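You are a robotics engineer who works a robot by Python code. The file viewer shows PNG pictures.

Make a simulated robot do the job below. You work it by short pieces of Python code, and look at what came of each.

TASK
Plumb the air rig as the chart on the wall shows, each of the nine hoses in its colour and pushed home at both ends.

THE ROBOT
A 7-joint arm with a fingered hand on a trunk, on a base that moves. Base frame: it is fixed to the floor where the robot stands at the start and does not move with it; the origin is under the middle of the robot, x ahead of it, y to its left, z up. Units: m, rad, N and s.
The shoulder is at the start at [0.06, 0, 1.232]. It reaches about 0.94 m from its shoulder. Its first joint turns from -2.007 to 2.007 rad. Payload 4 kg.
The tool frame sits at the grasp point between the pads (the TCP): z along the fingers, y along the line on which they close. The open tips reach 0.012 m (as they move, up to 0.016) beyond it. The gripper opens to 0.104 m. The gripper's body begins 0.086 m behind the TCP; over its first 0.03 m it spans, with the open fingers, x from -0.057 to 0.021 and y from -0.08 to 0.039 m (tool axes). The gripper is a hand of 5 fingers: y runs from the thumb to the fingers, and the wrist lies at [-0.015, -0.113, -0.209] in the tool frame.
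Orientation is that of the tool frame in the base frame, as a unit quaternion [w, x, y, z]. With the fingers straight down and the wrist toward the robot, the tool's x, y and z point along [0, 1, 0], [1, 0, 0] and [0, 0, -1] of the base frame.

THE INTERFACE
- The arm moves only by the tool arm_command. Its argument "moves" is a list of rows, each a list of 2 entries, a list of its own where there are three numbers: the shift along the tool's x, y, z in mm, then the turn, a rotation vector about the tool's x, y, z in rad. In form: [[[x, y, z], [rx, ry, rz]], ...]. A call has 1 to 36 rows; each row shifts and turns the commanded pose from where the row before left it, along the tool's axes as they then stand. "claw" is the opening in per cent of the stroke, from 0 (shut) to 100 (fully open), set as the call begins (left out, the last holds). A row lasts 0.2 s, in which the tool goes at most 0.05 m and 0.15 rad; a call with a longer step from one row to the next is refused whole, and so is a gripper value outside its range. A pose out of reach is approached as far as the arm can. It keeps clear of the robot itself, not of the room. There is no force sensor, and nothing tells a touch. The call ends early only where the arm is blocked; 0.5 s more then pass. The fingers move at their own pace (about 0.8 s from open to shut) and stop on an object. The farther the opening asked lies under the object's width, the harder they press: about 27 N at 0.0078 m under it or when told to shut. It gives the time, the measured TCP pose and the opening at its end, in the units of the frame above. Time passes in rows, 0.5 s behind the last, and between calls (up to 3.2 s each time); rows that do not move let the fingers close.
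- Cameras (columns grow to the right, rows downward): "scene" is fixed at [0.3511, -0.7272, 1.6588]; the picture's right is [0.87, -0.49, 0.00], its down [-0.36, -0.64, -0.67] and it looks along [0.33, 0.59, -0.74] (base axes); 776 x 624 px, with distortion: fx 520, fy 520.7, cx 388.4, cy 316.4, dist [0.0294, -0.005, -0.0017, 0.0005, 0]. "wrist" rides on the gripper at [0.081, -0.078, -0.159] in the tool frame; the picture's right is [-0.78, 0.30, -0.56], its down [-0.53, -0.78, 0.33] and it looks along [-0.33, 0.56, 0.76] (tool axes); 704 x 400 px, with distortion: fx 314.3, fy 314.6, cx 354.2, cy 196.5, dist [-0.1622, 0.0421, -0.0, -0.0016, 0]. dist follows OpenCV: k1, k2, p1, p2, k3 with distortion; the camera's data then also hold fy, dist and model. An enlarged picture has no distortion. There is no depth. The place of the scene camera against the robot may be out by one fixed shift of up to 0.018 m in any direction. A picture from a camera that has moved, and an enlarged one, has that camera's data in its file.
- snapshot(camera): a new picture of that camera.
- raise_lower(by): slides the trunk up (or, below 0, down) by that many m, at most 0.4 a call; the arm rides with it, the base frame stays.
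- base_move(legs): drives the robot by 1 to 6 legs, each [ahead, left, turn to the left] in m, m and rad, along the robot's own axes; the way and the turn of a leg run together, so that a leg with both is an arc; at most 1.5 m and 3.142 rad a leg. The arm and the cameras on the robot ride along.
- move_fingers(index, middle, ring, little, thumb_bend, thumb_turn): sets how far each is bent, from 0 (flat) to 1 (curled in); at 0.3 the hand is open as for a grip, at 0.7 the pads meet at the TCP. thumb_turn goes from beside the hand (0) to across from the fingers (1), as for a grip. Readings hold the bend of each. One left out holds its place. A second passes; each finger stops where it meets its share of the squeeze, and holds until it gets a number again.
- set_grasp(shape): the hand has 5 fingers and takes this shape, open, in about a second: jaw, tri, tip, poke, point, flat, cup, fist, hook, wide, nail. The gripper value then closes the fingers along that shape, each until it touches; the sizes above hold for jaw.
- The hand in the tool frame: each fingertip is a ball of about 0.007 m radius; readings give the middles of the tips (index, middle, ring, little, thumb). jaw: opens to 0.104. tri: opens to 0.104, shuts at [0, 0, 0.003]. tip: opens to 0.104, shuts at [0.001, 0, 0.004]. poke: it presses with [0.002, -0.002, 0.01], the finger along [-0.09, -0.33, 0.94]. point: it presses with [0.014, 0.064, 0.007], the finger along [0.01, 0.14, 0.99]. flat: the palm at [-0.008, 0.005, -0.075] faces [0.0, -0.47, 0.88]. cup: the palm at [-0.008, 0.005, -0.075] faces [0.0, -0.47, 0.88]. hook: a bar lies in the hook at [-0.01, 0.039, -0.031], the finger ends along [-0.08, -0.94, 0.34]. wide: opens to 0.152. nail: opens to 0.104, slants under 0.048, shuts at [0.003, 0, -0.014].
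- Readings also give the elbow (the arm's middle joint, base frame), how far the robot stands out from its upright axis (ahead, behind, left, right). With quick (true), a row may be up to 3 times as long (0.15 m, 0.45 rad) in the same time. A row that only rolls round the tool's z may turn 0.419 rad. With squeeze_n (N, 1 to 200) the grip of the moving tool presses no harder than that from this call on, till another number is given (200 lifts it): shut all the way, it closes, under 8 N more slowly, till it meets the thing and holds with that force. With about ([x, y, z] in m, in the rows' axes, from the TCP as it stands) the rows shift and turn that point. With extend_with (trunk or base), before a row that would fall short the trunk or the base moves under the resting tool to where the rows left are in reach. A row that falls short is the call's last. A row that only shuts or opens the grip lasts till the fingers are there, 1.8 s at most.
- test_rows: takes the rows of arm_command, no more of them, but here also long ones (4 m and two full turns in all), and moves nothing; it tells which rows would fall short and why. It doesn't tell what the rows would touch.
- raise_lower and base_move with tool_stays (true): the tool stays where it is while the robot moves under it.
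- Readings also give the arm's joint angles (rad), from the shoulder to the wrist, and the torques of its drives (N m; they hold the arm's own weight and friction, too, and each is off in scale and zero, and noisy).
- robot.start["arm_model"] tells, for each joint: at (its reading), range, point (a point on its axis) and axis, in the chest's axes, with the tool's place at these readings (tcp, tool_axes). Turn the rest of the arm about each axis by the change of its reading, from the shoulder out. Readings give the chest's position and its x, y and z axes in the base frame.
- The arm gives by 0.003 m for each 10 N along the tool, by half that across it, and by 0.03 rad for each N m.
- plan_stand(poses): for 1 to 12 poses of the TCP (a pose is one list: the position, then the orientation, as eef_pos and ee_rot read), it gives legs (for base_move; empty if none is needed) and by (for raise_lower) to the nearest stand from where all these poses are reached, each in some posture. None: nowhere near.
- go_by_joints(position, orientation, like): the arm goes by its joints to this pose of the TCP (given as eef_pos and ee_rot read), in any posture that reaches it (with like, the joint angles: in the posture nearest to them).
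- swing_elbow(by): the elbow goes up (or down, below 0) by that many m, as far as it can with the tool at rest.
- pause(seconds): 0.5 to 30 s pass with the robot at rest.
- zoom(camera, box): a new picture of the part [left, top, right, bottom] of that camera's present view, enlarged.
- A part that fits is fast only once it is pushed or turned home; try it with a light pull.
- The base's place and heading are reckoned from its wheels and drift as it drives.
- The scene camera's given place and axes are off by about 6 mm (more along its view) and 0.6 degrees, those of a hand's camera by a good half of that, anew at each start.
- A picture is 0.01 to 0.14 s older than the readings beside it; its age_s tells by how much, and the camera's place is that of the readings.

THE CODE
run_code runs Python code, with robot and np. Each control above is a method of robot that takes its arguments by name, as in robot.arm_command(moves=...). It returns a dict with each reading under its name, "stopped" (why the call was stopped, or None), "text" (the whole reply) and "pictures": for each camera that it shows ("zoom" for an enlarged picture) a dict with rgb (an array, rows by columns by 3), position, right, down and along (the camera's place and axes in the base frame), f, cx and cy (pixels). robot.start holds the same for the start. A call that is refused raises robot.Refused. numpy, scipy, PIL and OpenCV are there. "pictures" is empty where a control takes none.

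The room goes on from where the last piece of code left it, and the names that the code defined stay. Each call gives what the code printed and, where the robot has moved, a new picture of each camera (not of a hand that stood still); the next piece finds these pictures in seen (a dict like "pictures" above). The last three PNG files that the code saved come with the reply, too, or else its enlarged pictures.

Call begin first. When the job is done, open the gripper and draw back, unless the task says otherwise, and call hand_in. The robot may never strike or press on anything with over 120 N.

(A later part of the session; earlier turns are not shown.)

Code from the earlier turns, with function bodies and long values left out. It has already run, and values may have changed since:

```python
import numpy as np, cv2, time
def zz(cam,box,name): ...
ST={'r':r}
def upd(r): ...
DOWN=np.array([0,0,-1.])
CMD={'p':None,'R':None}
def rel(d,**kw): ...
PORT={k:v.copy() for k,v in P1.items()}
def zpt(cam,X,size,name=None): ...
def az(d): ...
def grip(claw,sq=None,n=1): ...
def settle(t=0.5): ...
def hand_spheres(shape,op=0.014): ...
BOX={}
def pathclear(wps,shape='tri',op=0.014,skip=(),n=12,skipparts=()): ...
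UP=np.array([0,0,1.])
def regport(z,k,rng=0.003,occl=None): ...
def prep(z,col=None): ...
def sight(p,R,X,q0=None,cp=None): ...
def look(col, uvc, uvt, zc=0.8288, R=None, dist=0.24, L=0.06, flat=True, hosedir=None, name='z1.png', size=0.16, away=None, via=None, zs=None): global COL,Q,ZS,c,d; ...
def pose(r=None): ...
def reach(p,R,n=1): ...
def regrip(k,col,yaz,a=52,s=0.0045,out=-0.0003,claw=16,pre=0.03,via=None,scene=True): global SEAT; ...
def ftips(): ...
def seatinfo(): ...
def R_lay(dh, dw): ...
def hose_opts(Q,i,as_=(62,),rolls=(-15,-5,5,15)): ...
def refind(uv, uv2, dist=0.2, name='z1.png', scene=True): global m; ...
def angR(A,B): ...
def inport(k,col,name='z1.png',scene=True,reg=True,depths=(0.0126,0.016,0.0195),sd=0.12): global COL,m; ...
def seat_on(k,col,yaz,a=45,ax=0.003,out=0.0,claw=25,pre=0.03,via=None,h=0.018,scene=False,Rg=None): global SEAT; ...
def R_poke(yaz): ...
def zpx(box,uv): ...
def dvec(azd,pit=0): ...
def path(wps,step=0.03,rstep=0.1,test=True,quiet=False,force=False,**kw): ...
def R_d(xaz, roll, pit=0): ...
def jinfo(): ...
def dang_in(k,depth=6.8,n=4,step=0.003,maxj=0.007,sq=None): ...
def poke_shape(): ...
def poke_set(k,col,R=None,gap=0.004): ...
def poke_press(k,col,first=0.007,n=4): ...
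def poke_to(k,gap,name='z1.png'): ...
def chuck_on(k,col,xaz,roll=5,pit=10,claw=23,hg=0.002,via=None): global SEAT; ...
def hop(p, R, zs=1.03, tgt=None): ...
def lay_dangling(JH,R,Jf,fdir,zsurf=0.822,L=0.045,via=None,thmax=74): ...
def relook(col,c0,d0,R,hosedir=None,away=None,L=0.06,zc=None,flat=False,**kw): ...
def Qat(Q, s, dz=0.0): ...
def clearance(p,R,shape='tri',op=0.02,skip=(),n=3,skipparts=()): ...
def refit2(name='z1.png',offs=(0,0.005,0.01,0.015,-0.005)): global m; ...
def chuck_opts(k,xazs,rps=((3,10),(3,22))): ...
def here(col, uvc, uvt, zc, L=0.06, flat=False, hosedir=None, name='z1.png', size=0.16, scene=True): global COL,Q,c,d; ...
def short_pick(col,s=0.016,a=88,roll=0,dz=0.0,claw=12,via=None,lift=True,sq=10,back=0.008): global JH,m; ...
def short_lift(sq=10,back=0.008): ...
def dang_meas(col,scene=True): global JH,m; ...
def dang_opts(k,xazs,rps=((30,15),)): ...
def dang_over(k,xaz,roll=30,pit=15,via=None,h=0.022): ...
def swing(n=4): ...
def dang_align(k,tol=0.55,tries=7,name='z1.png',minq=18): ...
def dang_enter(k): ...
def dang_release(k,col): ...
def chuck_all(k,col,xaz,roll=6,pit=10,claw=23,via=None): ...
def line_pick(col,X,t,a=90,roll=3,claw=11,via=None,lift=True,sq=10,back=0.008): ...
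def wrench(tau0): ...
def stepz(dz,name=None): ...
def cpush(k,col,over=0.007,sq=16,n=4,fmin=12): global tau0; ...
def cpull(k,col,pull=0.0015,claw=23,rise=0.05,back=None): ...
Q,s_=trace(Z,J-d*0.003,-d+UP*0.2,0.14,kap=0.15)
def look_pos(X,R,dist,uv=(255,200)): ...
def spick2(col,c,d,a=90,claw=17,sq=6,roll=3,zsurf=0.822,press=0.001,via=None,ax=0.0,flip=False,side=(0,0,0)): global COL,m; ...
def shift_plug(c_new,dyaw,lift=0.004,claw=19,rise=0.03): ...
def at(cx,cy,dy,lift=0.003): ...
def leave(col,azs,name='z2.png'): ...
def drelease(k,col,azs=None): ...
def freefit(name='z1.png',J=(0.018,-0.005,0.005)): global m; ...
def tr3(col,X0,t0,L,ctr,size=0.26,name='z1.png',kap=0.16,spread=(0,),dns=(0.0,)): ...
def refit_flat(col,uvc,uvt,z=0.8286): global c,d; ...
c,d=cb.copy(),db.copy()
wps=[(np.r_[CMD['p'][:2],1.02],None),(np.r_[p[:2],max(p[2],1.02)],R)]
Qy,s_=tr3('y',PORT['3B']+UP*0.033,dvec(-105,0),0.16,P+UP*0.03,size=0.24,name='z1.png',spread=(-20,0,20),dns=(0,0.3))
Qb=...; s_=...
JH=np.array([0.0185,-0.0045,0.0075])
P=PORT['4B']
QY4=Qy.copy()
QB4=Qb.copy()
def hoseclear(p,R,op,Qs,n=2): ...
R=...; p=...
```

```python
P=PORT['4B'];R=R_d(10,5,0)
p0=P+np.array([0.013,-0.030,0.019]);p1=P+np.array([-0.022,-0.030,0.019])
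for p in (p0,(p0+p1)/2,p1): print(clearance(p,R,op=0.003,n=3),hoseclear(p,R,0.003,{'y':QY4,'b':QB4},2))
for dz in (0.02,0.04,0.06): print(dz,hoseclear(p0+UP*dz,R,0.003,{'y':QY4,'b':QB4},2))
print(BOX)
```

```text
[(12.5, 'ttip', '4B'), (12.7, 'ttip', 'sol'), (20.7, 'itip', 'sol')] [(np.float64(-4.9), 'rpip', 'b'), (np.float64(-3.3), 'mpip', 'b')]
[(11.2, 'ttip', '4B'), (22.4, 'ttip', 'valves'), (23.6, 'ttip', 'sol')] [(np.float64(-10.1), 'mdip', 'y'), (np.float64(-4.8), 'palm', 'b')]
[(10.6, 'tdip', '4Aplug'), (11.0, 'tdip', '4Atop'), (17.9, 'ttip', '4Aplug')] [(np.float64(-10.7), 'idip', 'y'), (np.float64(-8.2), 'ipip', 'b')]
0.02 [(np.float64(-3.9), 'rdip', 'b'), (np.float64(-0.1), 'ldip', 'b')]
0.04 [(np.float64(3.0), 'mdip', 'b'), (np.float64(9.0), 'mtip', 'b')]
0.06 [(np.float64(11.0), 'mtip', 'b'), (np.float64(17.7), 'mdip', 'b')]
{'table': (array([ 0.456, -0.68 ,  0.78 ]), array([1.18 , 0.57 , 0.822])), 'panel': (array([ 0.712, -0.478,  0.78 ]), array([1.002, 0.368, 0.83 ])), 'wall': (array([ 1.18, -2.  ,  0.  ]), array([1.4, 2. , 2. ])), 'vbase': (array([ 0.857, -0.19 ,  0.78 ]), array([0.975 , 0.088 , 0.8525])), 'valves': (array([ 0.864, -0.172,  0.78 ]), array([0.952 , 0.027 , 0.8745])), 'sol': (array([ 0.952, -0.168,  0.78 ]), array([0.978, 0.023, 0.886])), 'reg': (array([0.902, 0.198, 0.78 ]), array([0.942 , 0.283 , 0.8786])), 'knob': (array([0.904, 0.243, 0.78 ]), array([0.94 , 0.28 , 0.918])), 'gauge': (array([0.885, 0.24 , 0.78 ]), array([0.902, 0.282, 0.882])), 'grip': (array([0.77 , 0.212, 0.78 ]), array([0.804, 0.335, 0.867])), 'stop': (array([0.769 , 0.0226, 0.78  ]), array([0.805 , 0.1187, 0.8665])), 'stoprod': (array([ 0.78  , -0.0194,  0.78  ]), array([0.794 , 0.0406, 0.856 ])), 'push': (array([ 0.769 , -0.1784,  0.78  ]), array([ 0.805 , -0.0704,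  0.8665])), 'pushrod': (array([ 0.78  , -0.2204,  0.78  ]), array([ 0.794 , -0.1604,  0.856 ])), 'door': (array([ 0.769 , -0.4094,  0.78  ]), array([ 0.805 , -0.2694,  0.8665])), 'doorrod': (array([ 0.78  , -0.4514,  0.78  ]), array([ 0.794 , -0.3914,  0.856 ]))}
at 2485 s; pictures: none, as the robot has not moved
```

```python
res=[]
for xaz in (-20,0,20,40,60,80):
  for roll in (0,15,30):
    for pit in (-30,-15,0,15):
      for dx,dy in ((0.012,-0.028),(0.016,-0.022)):
        R=R_d(xaz,roll,pit);p0=P+np.array([dx,dy,0.019])
        w=min(hoseclear(p0+UP*dz,R,0.003,{'y':QY4,'b':QB4},1)[0] for dz in np.arange(0,0.07,0.01))
        c_=min(clearance(p0+[x,0,0],R,op=0.003,n=1)[0] for x in (0,-0.015,-0.03))
        res.append((round(min(w[0],c_[0]-5),1),xaz,roll,pit,dx,w,c_))
res.sort(reverse=True)
for r in res[:14]: print(r)
print(R_d(0,0,15)[:,2])
```

```text
(np.float64(3.1), 60, 0, 15, 0.016, (np.float64(3.1), 'ldip', 'b'), (8.7, 'tdip', '4Atop'))
(np.float64(2.1), 80, 0, 15, 0.016, (np.float64(2.1), 'tpip', 'b'), (8.3, 'itip', '4B'))
(np.float64(1.0), -20, 30, 15, 0.012, (np.float64(1.0), 'mdip', 'b'), (8.5, 'ttip', '4B'))
(0.1, -20, 30, 0, 0.016, (np.float64(1.3), 'rpip', 'b'), (5.1, 'ttip', '4B'))
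(-0.1, 0, 30, 15, 0.016, (np.float64(0.5), 'lpip', 'b'), (4.9, 'ttip', '4B'))
(-0.1, -20, 30, 15, 0.016, (np.float64(7.4), 'mtip', 'y'), (4.9, 'ttip', '4B'))
(np.float64(-0.4), -20, 15, 15, 0.016, (np.float64(-0.4), 'mpip', 'b'), (6.1, 'ttip', '4B'))
(np.float64(-0.5), 40, 0, 15, 0.016, (np.float64(-0.5), 'lpip', 'b'), (8.9, 'ttip', '4B'))
(np.float64(-0.7), 60, 0, 15, 0.012, (np.float64(-0.7), 'ldip', 'b'), (8.9, 'tdip', '4Atop'))
(np.float64(-3.2), 40, 0, 15, 0.012, (np.float64(-3.2), 'ldip', 'b'), (10.8, 'tdip', '4Atop'))
(np.float64(-4.3), 80, 0, 15, 0.012, (np.float64(-4.3), 'tpip', 'b'), (10.7, 'tdip', '4Atop'))
(np.float64(-4.4), 0, 15, 15, 0.016, (np.float64(-4.4), 'lpip', 'b'), (6.0, 'ttip', '4B'))
(np.float64(-4.5), 40, 15, 15, 0.016, (np.float64(-4.5), 'ldip', 'b'), (6.3, 'tdip', '4Aplug'))
(np.float64(-4.7), -20, 30, 0, 0.012, (np.float64(-4.7), 'rpip', 'b'), (8.6, 'ttip', '4B'))
[-0.2588  0.     -0.9659]
at 2485 s; pictures: none, as the robot has not moved
```

```python
res=[]
for xaz in (0,15,30,45,60):
  for roll in (0,10,20):
    for pit in (20,28,36):
      for dx,dy in ((0.010,-0.028),(0.014,-0.026)):
        R=R_d(xaz,roll,pit);p0=P+np.array([dx,dy,0.020])
        w=min(hoseclear(p0+UP*dz,R,0.003,{'y':QY4,'b':QB4},1)[0] for dz in np.arange(0,0.07,0.01))
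        c_=min(clearance(p0+[x,0,0],R,op=0.003,n=1)[0] for x in (0,-0.015,-0.03))
        res.append((round(min(w[0],c_[0]-5),1),xaz,roll,pit,dx,w,c_))
res.sort(reverse=True)
for r in res[:12]:
    R=R_d(*r[1:4]);print(r,sight(P+np.array([r[4],-0.028,0.02]),R,P)[2])
```

```text
(7.1, 45, 0, 36, 0.014, (np.float64(8.8), 'ttip', 'y'), (12.1, 'tdip', '4Aplug')) 0.53
(6.9, 30, 0, 36, 0.014, (np.float64(10.2), 'mtip', 'y'), (11.9, 'ttip', '4B')) None
(6.8, 45, 0, 28, 0.014, (np.float64(9.2), 'ttip', 'y'), (11.8, 'tdip', '4Aplug')) 0.69
(6.6, 30, 0, 28, 0.014, (np.float64(7.6), 'lpip', 'b'), (11.6, 'ttip', '4B')) 0.29
(6.5, 30, 10, 36, 0.014, (np.float64(10.1), 'ttip', 'y'), (11.5, 'ttip', '4B')) 0.38
(np.float64(6.1), 30, 0, 36, 0.01, (np.float64(6.1), 'mtip', 'y'), (12.6, 'ttip', '4B')) None
(6.0, 30, 10, 28, 0.014, (np.float64(7.7), 'lpip', 'b'), (11.0, 'ttip', '4B')) 0.61
(6.0, 15, 0, 36, 0.014, (np.float64(7.8), 'mtip', 'y'), (11.0, 'ttip', '4B')) None
(5.5, 15, 10, 36, 0.014, (np.float64(8.4), 'mtip', 'y'), (10.5, 'ttip', '4B')) None
(5.2, 15, 20, 36, 0.014, (np.float64(9.1), 'mtip', 'y'), (10.2, 'ttip', '4B')) None
(5.0, 15, 10, 28, 0.014, (np.float64(6.4), 'lpip', 'b'), (10.0, 'ttip', '4B')) None
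(np.float64(4.8), 15, 20, 36, 0.01, (np.float64(4.8), 'mtip', 'y'), (11.1, 'ttip', '4B')) None
at 2485 s; pictures: none, as the robot has not moved
```

```python
R=R_d(30,10,28);p0=P+np.array([0.014,-0.027,0.019])
grip(0,sq=5)
wps=[(np.r_[CMD['p'][:2],1.03],None),(np.r_[p0[:2],1.03],R),(p0+UP*0.07,R)];print(pathclear(wps,op=0.003))
path(wps,quiet=True);settle();print(pose()[0]-CMD['p'])
b=CMD['p']-pose()[0]
path([(p0+b*[1,1,0],R,0.008)],quiet=True);settle();print((pose()[0]-P)*1000)
zpt('scene',P+UP*0.03,0.2,'z1.png');zpt('wrist',P+UP*0.03,0.2,'z2.png')
```

```text
[(63.5, 'ttip', '3Ahose', 0.08), (72.1, 'ttip', '3Ahose', 0.08), (66.5, 'ttip', '4Atop', 1.0)]
[-0.0007 -0.0019  0.0011]
at [ 0.9421 -0.21    0.9149] err mm [ 0.7 -4.9  5.5] rad [-0.004 -0.004 -0.002] open 0.0001
[ 15.2187 -29.7418  24.4208]
at 2491 s; pictures: scene, wrist, z1.png, z2.png
```

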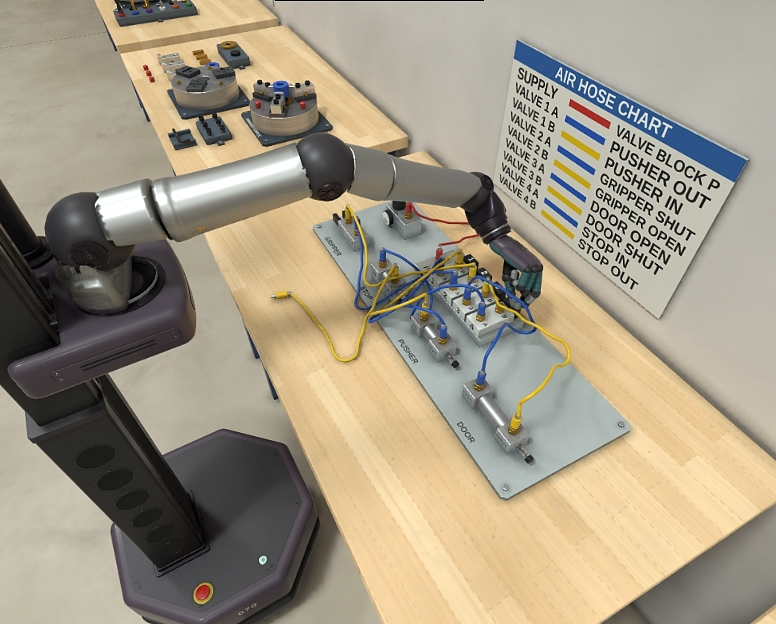

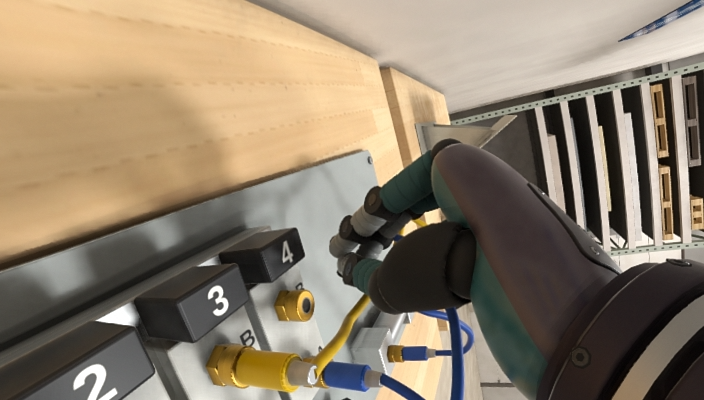

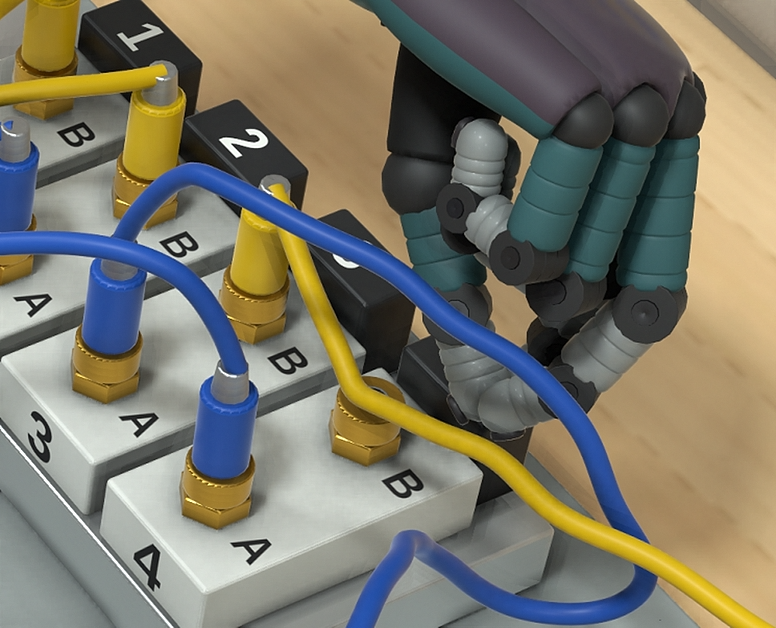

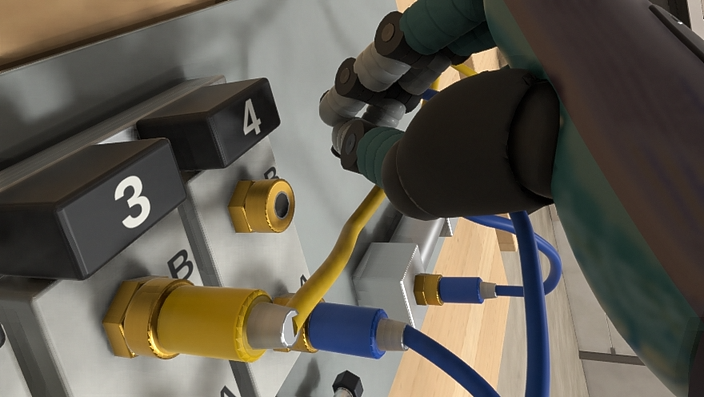

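```python
path([(CMD['p']+[0,0,-0.004],None,0.004),(CMD['p']+[-0.040,0,-0.004],None,0.004)],quiet=True,test=False);settle();print((pose()[0]-P)*1000,clearance(*pose(),op=0.003,n=2))
zpt('scene',P+UP*0.03,0.2,'z1.png');zpt('wrist',P+UP*0.03,0.2,'z2.png')
```

```text
[-25.288  -26.7298  16.9208] [(2.6, 'tdip', '4Aplug'), (4.8, 'tdip', '4Atop')]
at 2494 s; pictures: scene, wrist, z1.png, z2.png
```

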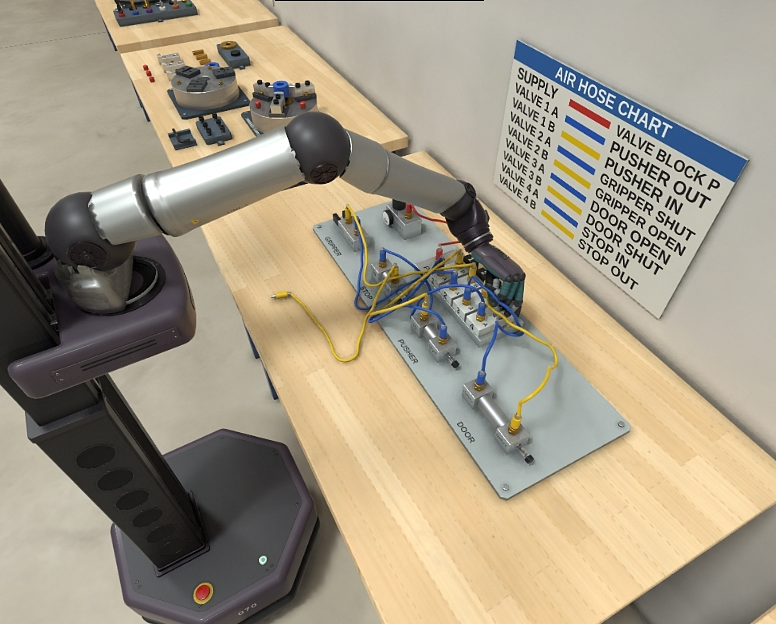

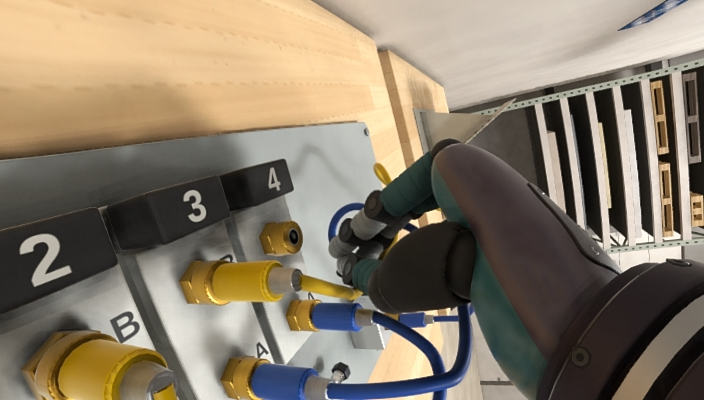

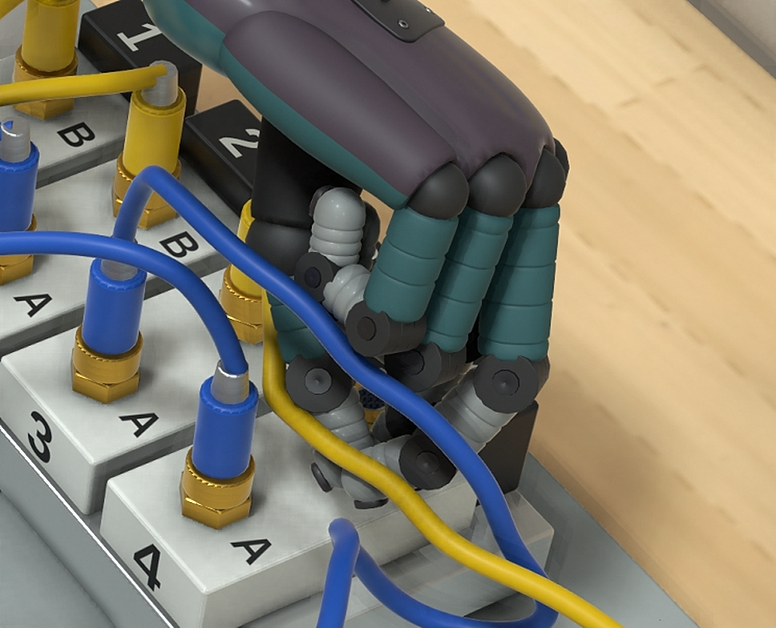

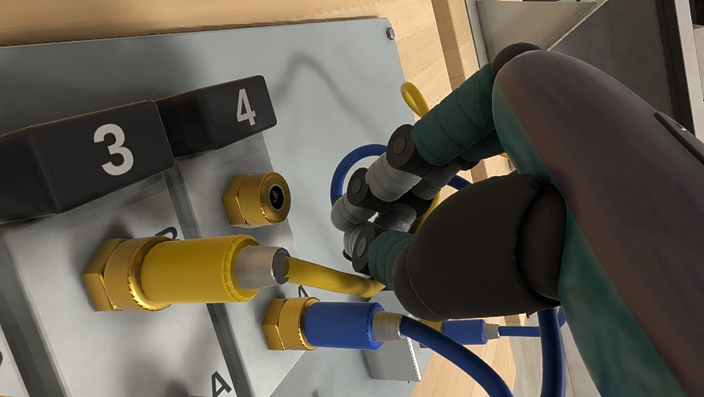

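```python
pa=CMD['p']+[0,-0.022,0];pb=pa+[-0.018,0,0]
print(clearance(pa,CMD['R'],op=0.003,n=2),clearance(pb,CMD['R'],op=0.003,n=2))
path([(pa,None,0.004),(pb,None,0.003)],quiet=True,test=False);upd(robot.pause(seconds=2))
zpt('scene',P+UP*0.03,0.2,'z3.png')
path([(pb+[0.045,0,0],None,0.0025)],quiet=True,test=False);path([(CMD['p']+[0.012,0.0,0.01],None,0.004)],quiet=True,test=False);upd(robot.pause(seconds=2))
print((pose()[0]-P)*1000,clearance(*pose(),op=0.003,n=2))
zpt('scene',P+UP*0.03,0.2,'z1.png');zpt('wrist',P+UP*0.03,0.2,'z2.png')
```

```text
[(12.7, 'tpip', '4Atop'), (15.2, 'tdip', '4Aplug')] [(5.7, 'tpip', '4Atop'), (9.6, 'tdip', '4Aplug')]
[ 13.2621 -49.7461  26.7208] [(30.4, 'ttip', 'sol'), (32.7, 'ttip', '4B')]
at 2506 s; pictures: scene, wrist, z3.png, z1.png, z2.png
```

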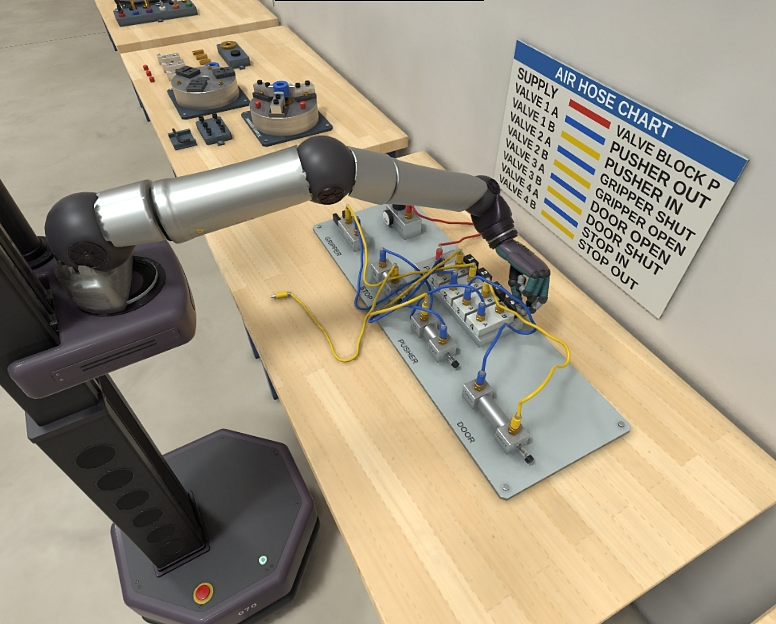

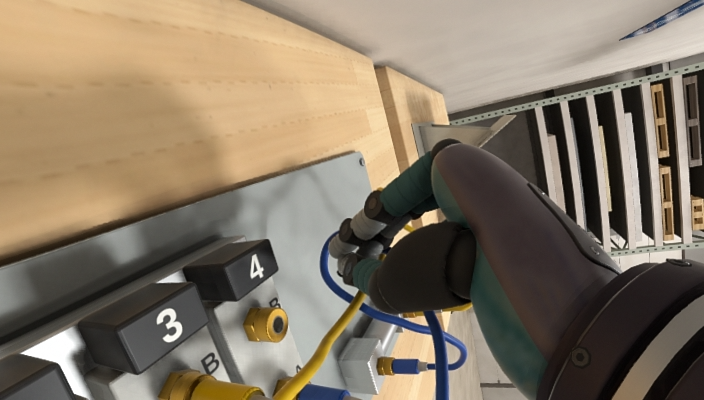

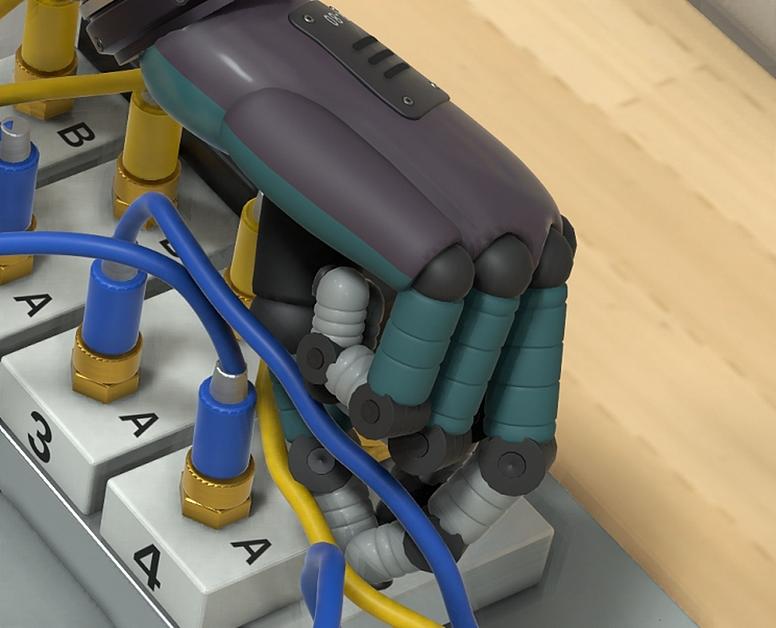

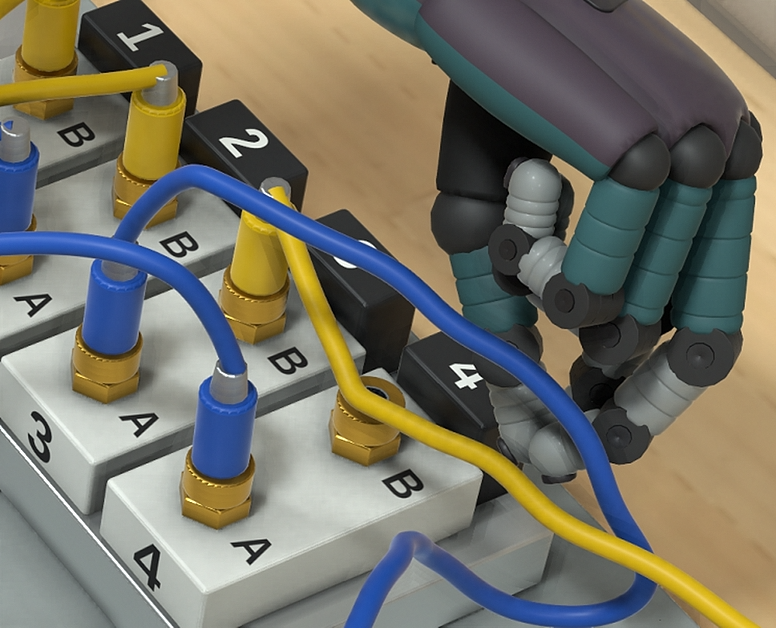

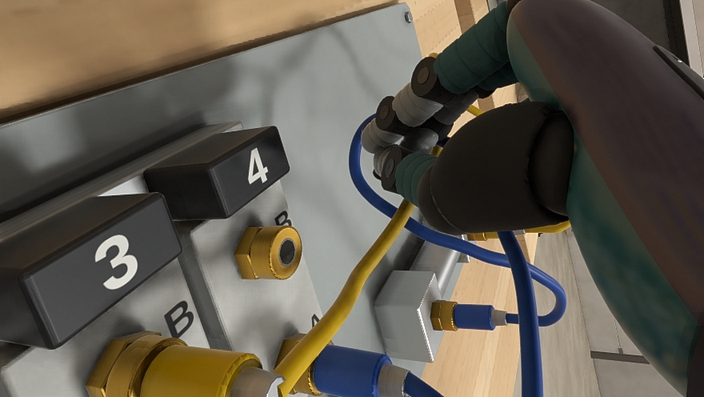

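```python
Qy,s_=tr3('y',PORT['3B']+UP*0.033,dvec(-105,0),0.09,P+UP*0.03,size=0.2,name='z1.png',spread=(-20,0,20),dns=(0,0.3));print(s_.mean());print(np.round((Qy-P)*1000,0)[::2])
print(regport(prep(zpt('wrist',P+UP*0.01,0.11),'y'),'4B'))
```

```text
0.709809855959785
[[  0.  46.  35.]
 [ -2.  39.  32.]
 [ -5.  32.  29.]
 [ -8.  25.  28.]
 [-10.  18.  26.]
 [-12.  10.  25.]
 [-14.   2.  23.]
 [-16.  -5.  21.]
 [-16. -13.  20.]
 [-15. -20.  21.]
 [-14. -28.  23.]
 [-13. -36.  25.]]
(array([-0.0007,  0.0004, -0.0005]), 5.271041421291904)
at 2506 s; pictures: z1.png
```

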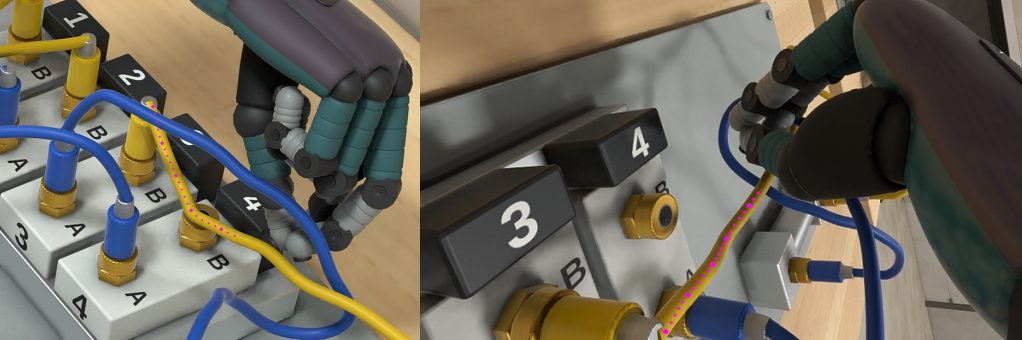

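```python
QY4=np.vstack([Qy,QY4[len(Qy):]])
for roll,pit in ((15,30),(25,30),(20,22)):
  for xaz in (20,30,40,50,60):
    R=R_d(xaz,roll,pit);p=P+UP*(0.002+0.0453)-R@JH
    worst=min((hoseclear(p+UP*dz,R,0.003,{'y':QY4,'b':QB4},1)[0] for dz in np.arange(-0.01,0.06,0.005)))
    print(roll,pit,xaz,clearance(p-UP*0.012,R,op=0.003,n=1,skip=('4B',)),worst,sight(p,R,P+UP*0.005),sight(p,R,P+UP*0.035))
uvc=(255+131/4.85,260+168/4.85);uvt=(255+78/4.85,260+176/4.85)
R=R_d(108,0,0)
look('y',uvc,uvt,R=R,hosedir=dvec(-72,5),away=[(CMD['p']+[0.005,0,0.03],None,0.01),(np.r_[CMD['p'][:2],1.05],None)],via=[(np.array([0.75,-0.02,1.07]),R_d(70,5,10))])
```

```text
15 30 20 [(22.4, 'ttip', '4Atop')] (np.float64(-0.6), 'mtip', 'b') (21, 'mtip', 0.59) (1, 'mtip', 0.59)
15 30 30 [(22.7, 'ttip', '4Atop')] (np.float64(1.7), 'mtip', 'b') (22, 'mtip', 0.75) (3, 'mtip', 0.75)
15 30 40 [(23.7, 'ttip', '4Atop')] (np.float64(4.1), 'ttip', 'b') (21, 'ttip', 0.9) (2, 'ttip', 0.9)
15 30 50 [(25.2, 'ttip', '4Atop')] (np.float64(3.8), 'ttip', 'b') (20, 'ttip', 1.06) (0, 'ttip', 1.06)
15 30 60 [(26.3, 'tdip', '4Atop')] (np.float64(0.9), 'tpip', 'b') (19, 'ttip', 1.23) (-1, 'ttip', 1.23)
25 30 20 [(21.4, 'ttip', '4Atop')] (np.float64(0.6), 'mtip', 'b') (23, 'mtip', 0.66) (3, 'mtip', 0.66)
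25 30 30 [(21.5, 'tpip', '3Ahose')] (np.float64(2.4), 'mtip', 'b') (22, 'ttip', 0.81) (4, 'ttip', 0.81)
25 30 40 [(18.5, 'tpip', '3Ahose')] (np.float64(3.4), 'ttip', 'b') (20, 'ttip', 0.96) (1, 'ttip', 0.96)
25 30 50 [(18.0, 'tpip', '3Ahose')] (np.float64(-3.2), 'tpip', 'b') (19, 'ttip', 1.11) (-1, 'ttip', 1.11)
25 30 60 [(20.1, 'tpip', '3Ahose')] (np.float64(-9.5), 'tpip', 'b') (18, 'ttip', 1.19) (-2, 'ttip', 1.19)
20 22 20 [(19.9, 'ttip', '4Atop')] (np.float64(-2.7), 'mtip', 'b') (18, 'mtip', 0.72) (-2, 'mtip', 0.72)
20 22 30 [(20.4, 'ttip', '4Atop')] (np.float64(-0.7), 'mtip', 'b') (19, 'mtip', 0.87) (0, 'mtip', 0.87)
20 22 40 [(21.6, 'ttip', '4Atop')] (np.float64(2.3), 'mtip', 'b') (18, 'ttip', 1.03) (0, 'ttip', 1.03)
20 22 50 [(22.4, 'tdip', '4Atop')] (np.float64(-3.1), 'tpip', 'b') (17, 'ttip', 1.18) (-3, 'ttip', 1.18)
20 22 60 [(21.7, 'tdip', '4Atop')] (np.float64(-7.4), 'tpip', 'b') (16, 'ttip', 1.21) (-4, 'ttip', 1.21)
 clear [(100.6, 'ttip', '3Ahose', 0.33), (54.0, 'ttip', 'table', 1.0)]
at [0.5707 0.0666 0.8834] err mm [-1.3 -1.2 -4.3] rad [-0.004 -0.005  0.002] open 0.016
c [0.5599 0.1405 0.8285] az 165 pitch 1 inl [102, 104] hose az 103 z [5.  4.5 3.8 3.2 2.8 2.9 3.1 3.2] score [0.6 0.9 0.9 0.9 0.9 0.9 0.9 0.9]
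at 2513 s; pictures: scene, wrist, z1.png
```

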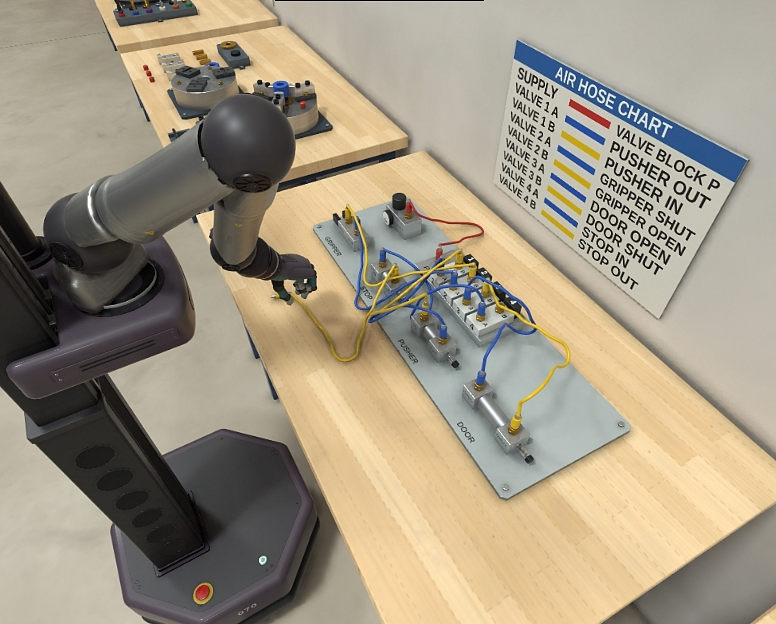

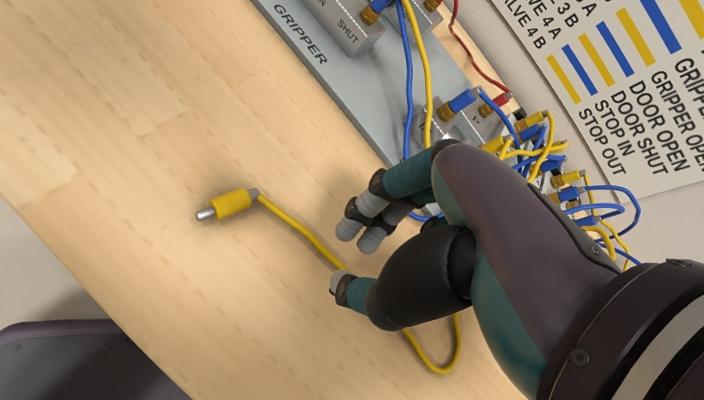

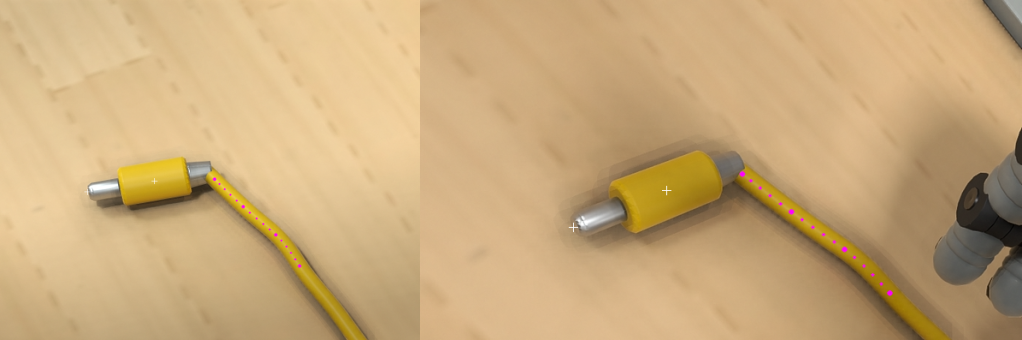

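```python
t=Q[0]-Q[6];t[2]=0;t/=np.linalg.norm(t);X=Qat(Q,0.0183)[3].copy();X[2]=0.8293;print(az(t),X,np.linalg.norm(X-(c-d*0.0212)))
line_pick('y',X,t,a=90,roll=3,claw=11,lift=False)
```

```text
103.38040894462735 [0.5838 0.1172 0.8293] 0.018144471554036798
 clear [(39.2, 'itip', 'table', 1.0), (15.2, 'itip', 'table', 1.0), (-0.7, 'itip', 'table', 1.0)]
  t=2514.4 locate score 0.97 inl [102] shift [-0.4 -0.5 -0.5] hand [ 29.6 -16.8  17.9] a=87.3 dy=-0.88
  t=2516.1 locate score 0.97 inl [88] shift [-0.3  0.7 -0.7] hand [ 29.5 -17.5   6.5] a=87.1 dy=-0.88
   e [ 1.6 -0.3  1.3]
  t=2517.5 locate score 0.97 inl [124] shift [-1.  -0.  -0.6] hand [ 28.1 -16.7   5. ] a=86.9 dy=-0.88
   e [ 0.3  0.6 -0.2]
   give [-0.3 -2.8 -2.9] z 0.8319999999999997
at 2517 s; pictures: scene, wrist, z1.png
```

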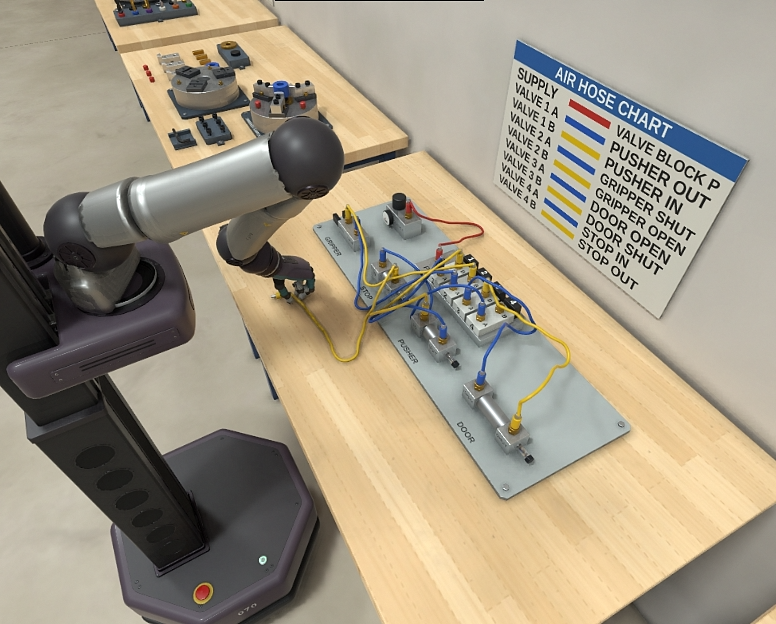

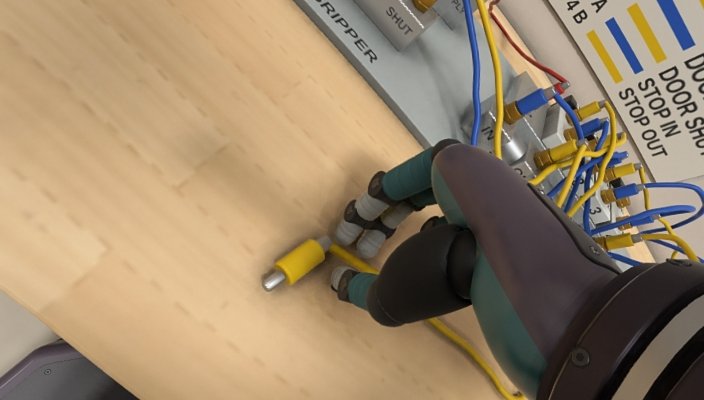

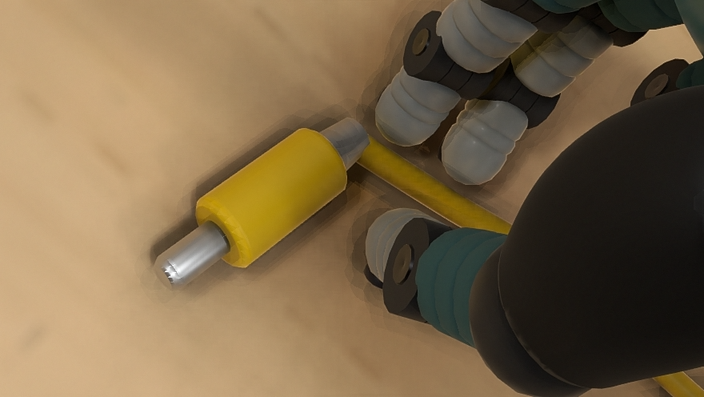

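```python
rel(DOWN*0.003,step=0.003,test=False,quiet=True);settle();print((pose()[0]-CMD['p'])*1000,pose()[0])
short_lift(10,0.006)
JH=np.array([0.0185,-0.0045,0.0075]);dang_meas('y')
```

```text
[-0.3329 -2.9263  0.1803] [0.5825 0.1177 0.8321]
[[9.4, 3.7, 5.4], [-8.8, 3.3, 5.0], [-0.7, -10.9, 5.1]]
[[9.4, 5.0, 4.7], [-8.1, 5.1, 4.6], [-0.5, -9.8, 5.3]]
  t=2525.7 score 0.93 inl [0, 69] c [0.5714 0.1307 0.8684] az -29 pitch -86 | hand [21.3 -6.8 25.5] a=-2.4 dy=0.10
JH [22.1 -8.7  5.6]
at 2526 s; pictures: scene, wrist, z2.png, z1.png
```

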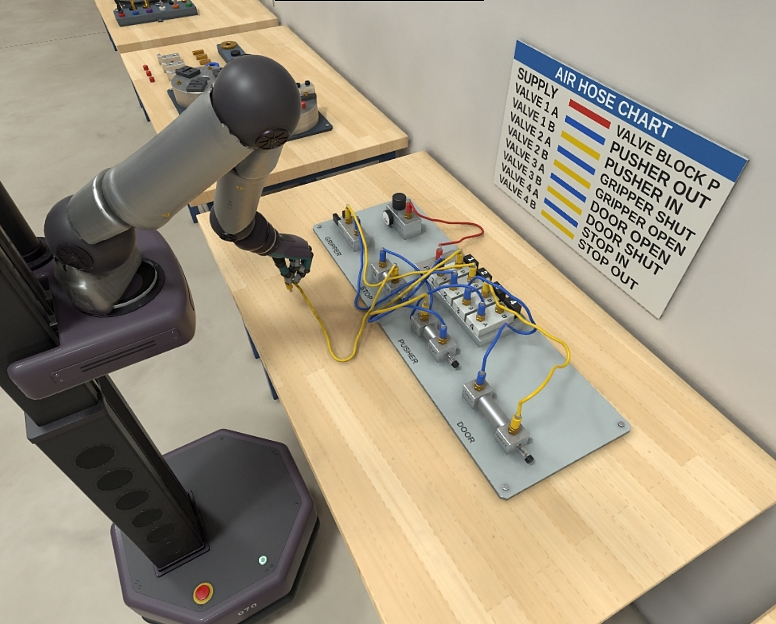

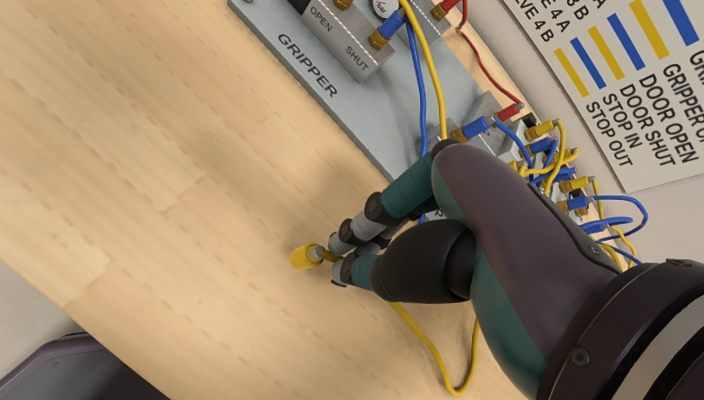

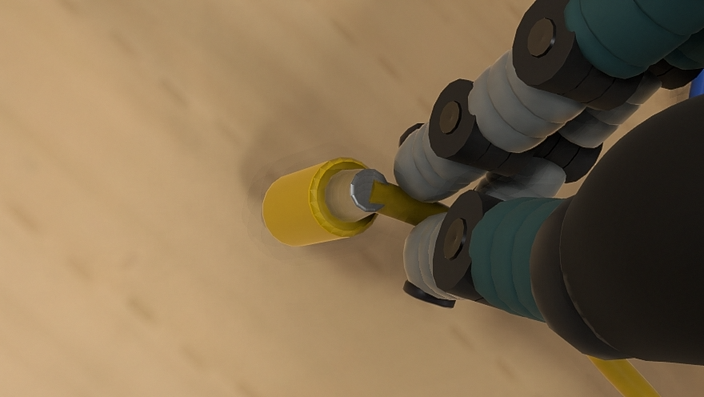

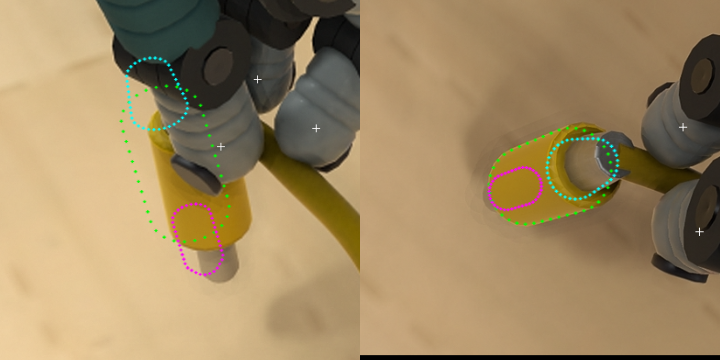

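```python
JH=np.array([0.0185,-0.0045,0.0075])
SOt=PORT['SO']+UP*0.033
wps=[(np.array([0.58,0.07,1.0]),R_d(98,8,8)),(np.array([0.59,0.0,1.15]),R_d(85,12,15)),(np.array([0.68,-0.08,1.24]),R_d(65,15,20))]
print([round(np.linalg.norm(w[0]-SOt),3) for w in wps])
path(wps,step=0.018,rstep=0.06,quiet=True);settle();print(ftips(),ST['r']['joint angles'])
zz('scene',(270,150,570,390),'z1.png')
```

```text
[np.float64(0.231), np.float64(0.307), np.float64(0.355)]
TEST: would fall short: row 7 (row 7: joint 4 at its end (1 is at the shoulder); short by 0.005 m and 0.017 rad; another posture of the arm reaches the last pose; with extend_with the robot looks for a place from which the rows are in reach)
Traceback (most recent call last):
  File "code454", line 5, in <module>
    path(wps,step=0.018,rstep=0.06,quiet=True);settle();print(ftips(),ST['r']['joint angles'])
    ~~~~^^^^^^^^^^^^^^^^^^^^^^^^^^^^^^^^^^^^^^
  File "code230", line 16, in path
    return _path0(wps,step=step,rstep=rstep,test=test,quiet=quiet,**kw)
  File "code8", line 28, in path
    raise RuntimeError('unreachable')
RuntimeError: unreachable
at 2529 s; pictures: scene, wrist
```

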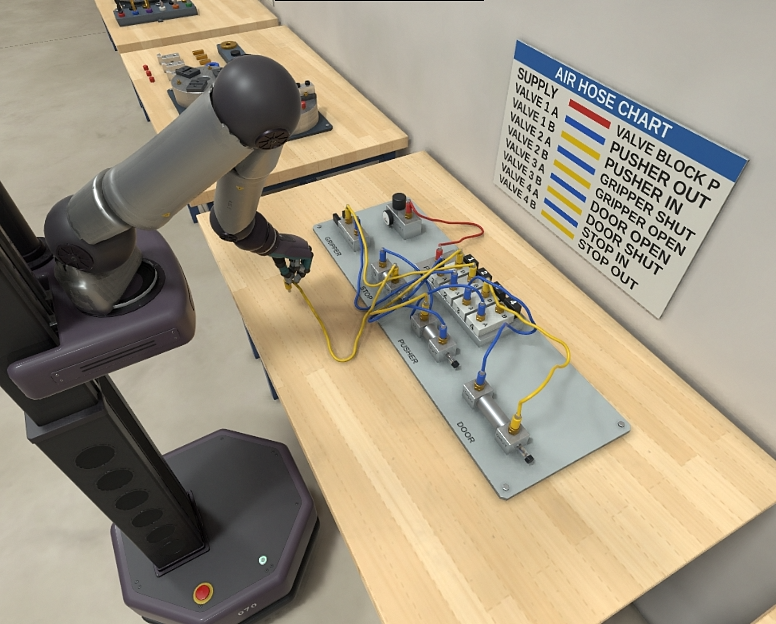

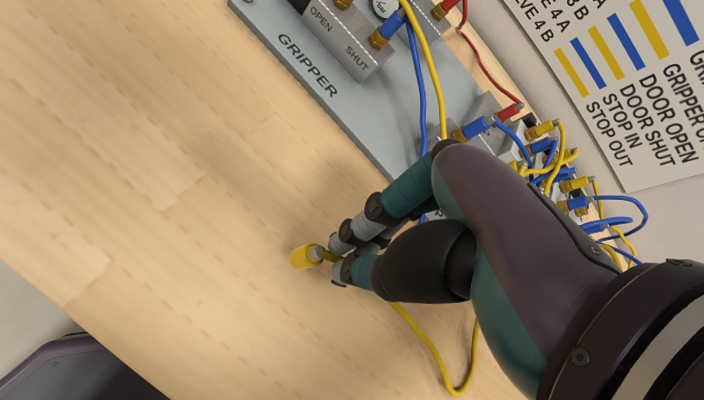

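```python
wps=[(np.array([0.625,0.09,1.0]),R_d(92,4,10)),(np.array([0.66,0.02,1.17]),R_d(70,6,18)),(np.array([0.73,-0.08,1.26]),R_d(55,12,22))]
print([round(np.linalg.norm(w[0]-SOt),3) for w in wps])
path(wps,step=0.018,rstep=0.06,quiet=True);settle();print(ftips(),ST['r']['joint angles'])
zz('scene',(270,120,570,360),'z1.png')
```

```text
[np.float64(0.198), np.float64(0.285), np.float64(0.362)]
[[9.9, 3.5, 3.4], [-8.2, 4.3, 5.7], [-0.5, -9.8, 5.3]] [0.719, 0.087, 0.833, 1.82, 2.079, -0.981, -2.108]
at 2536 s; pictures: scene, wrist, z1.png
```

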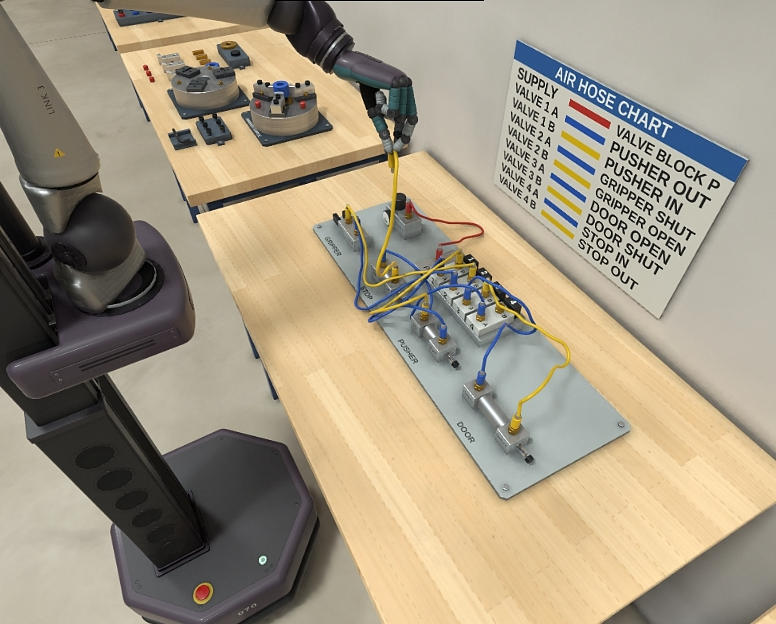

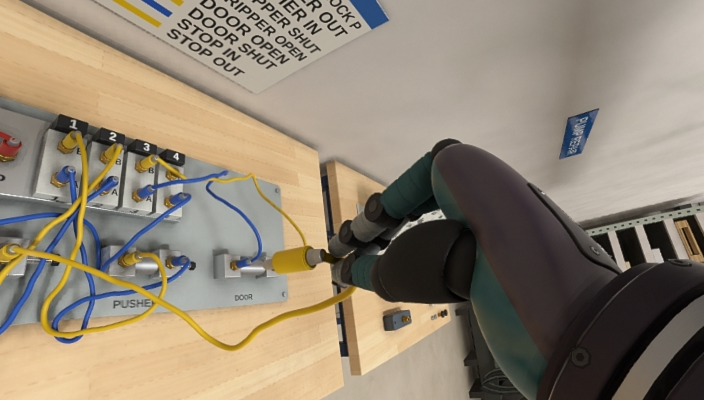

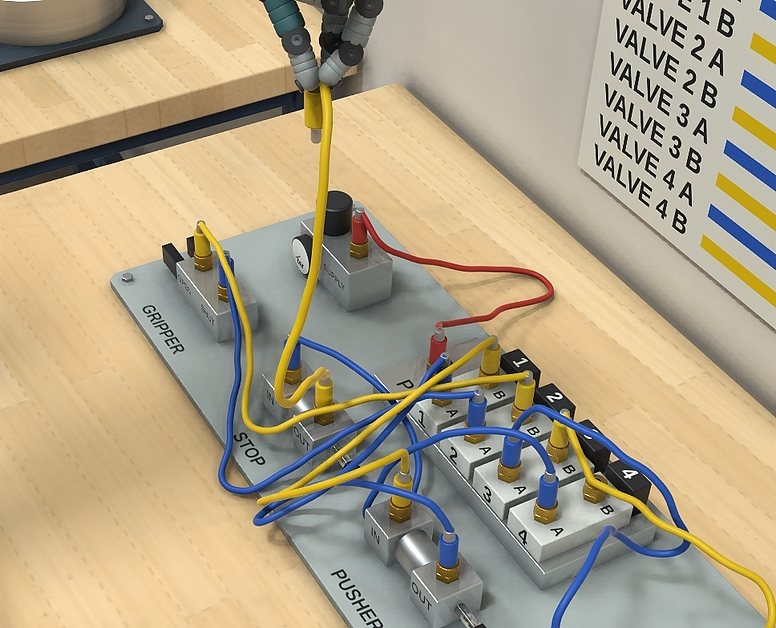

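```python
R=R_d(42,18,28);pt=PORT['4B']+UP*(0.06+0.0453)-R@JH;print(pt)
wps=[(np.array([0.84,-0.19,1.20]),R_d(48,15,25)),(np.array([0.91,-0.20,1.10]),R),(pt,R,0.012)]
print([round(np.linalg.norm(w[0]-SOt),3) for w in wps],pathclear(wps,op=0.003))
path(wps,step=0.018,rstep=0.06,quiet=True);upd(robot.pause(seconds=3));print(ftips(),ST['r']['joint angles'])
zz('scene',(350,200,570,377),'z1.png');zpt('wrist',PORT['4B']+UP*0.05,0.2,'z2.png')
```

```text
[ 0.9188 -0.1898  1.0119]
[np.float64(0.355), np.float64(0.309), np.float64(0.262)] [(251.4, 'ttip', '3Ahose', 1.0), (156.1, 'ttip', '3Ahose', 1.0), (78.1, 'ttip', '4Atop', 1.0)]
[[9.9, 3.5, 3.4], [-8.2, 4.3, 5.7], [-0.5, -9.8, 5.3]] [0.382, 1.073, 0.538, 1.229, 1.37, -1.152, -1.684]
at 2548 s; pictures: scene, wrist, z1.png, z2.png
```

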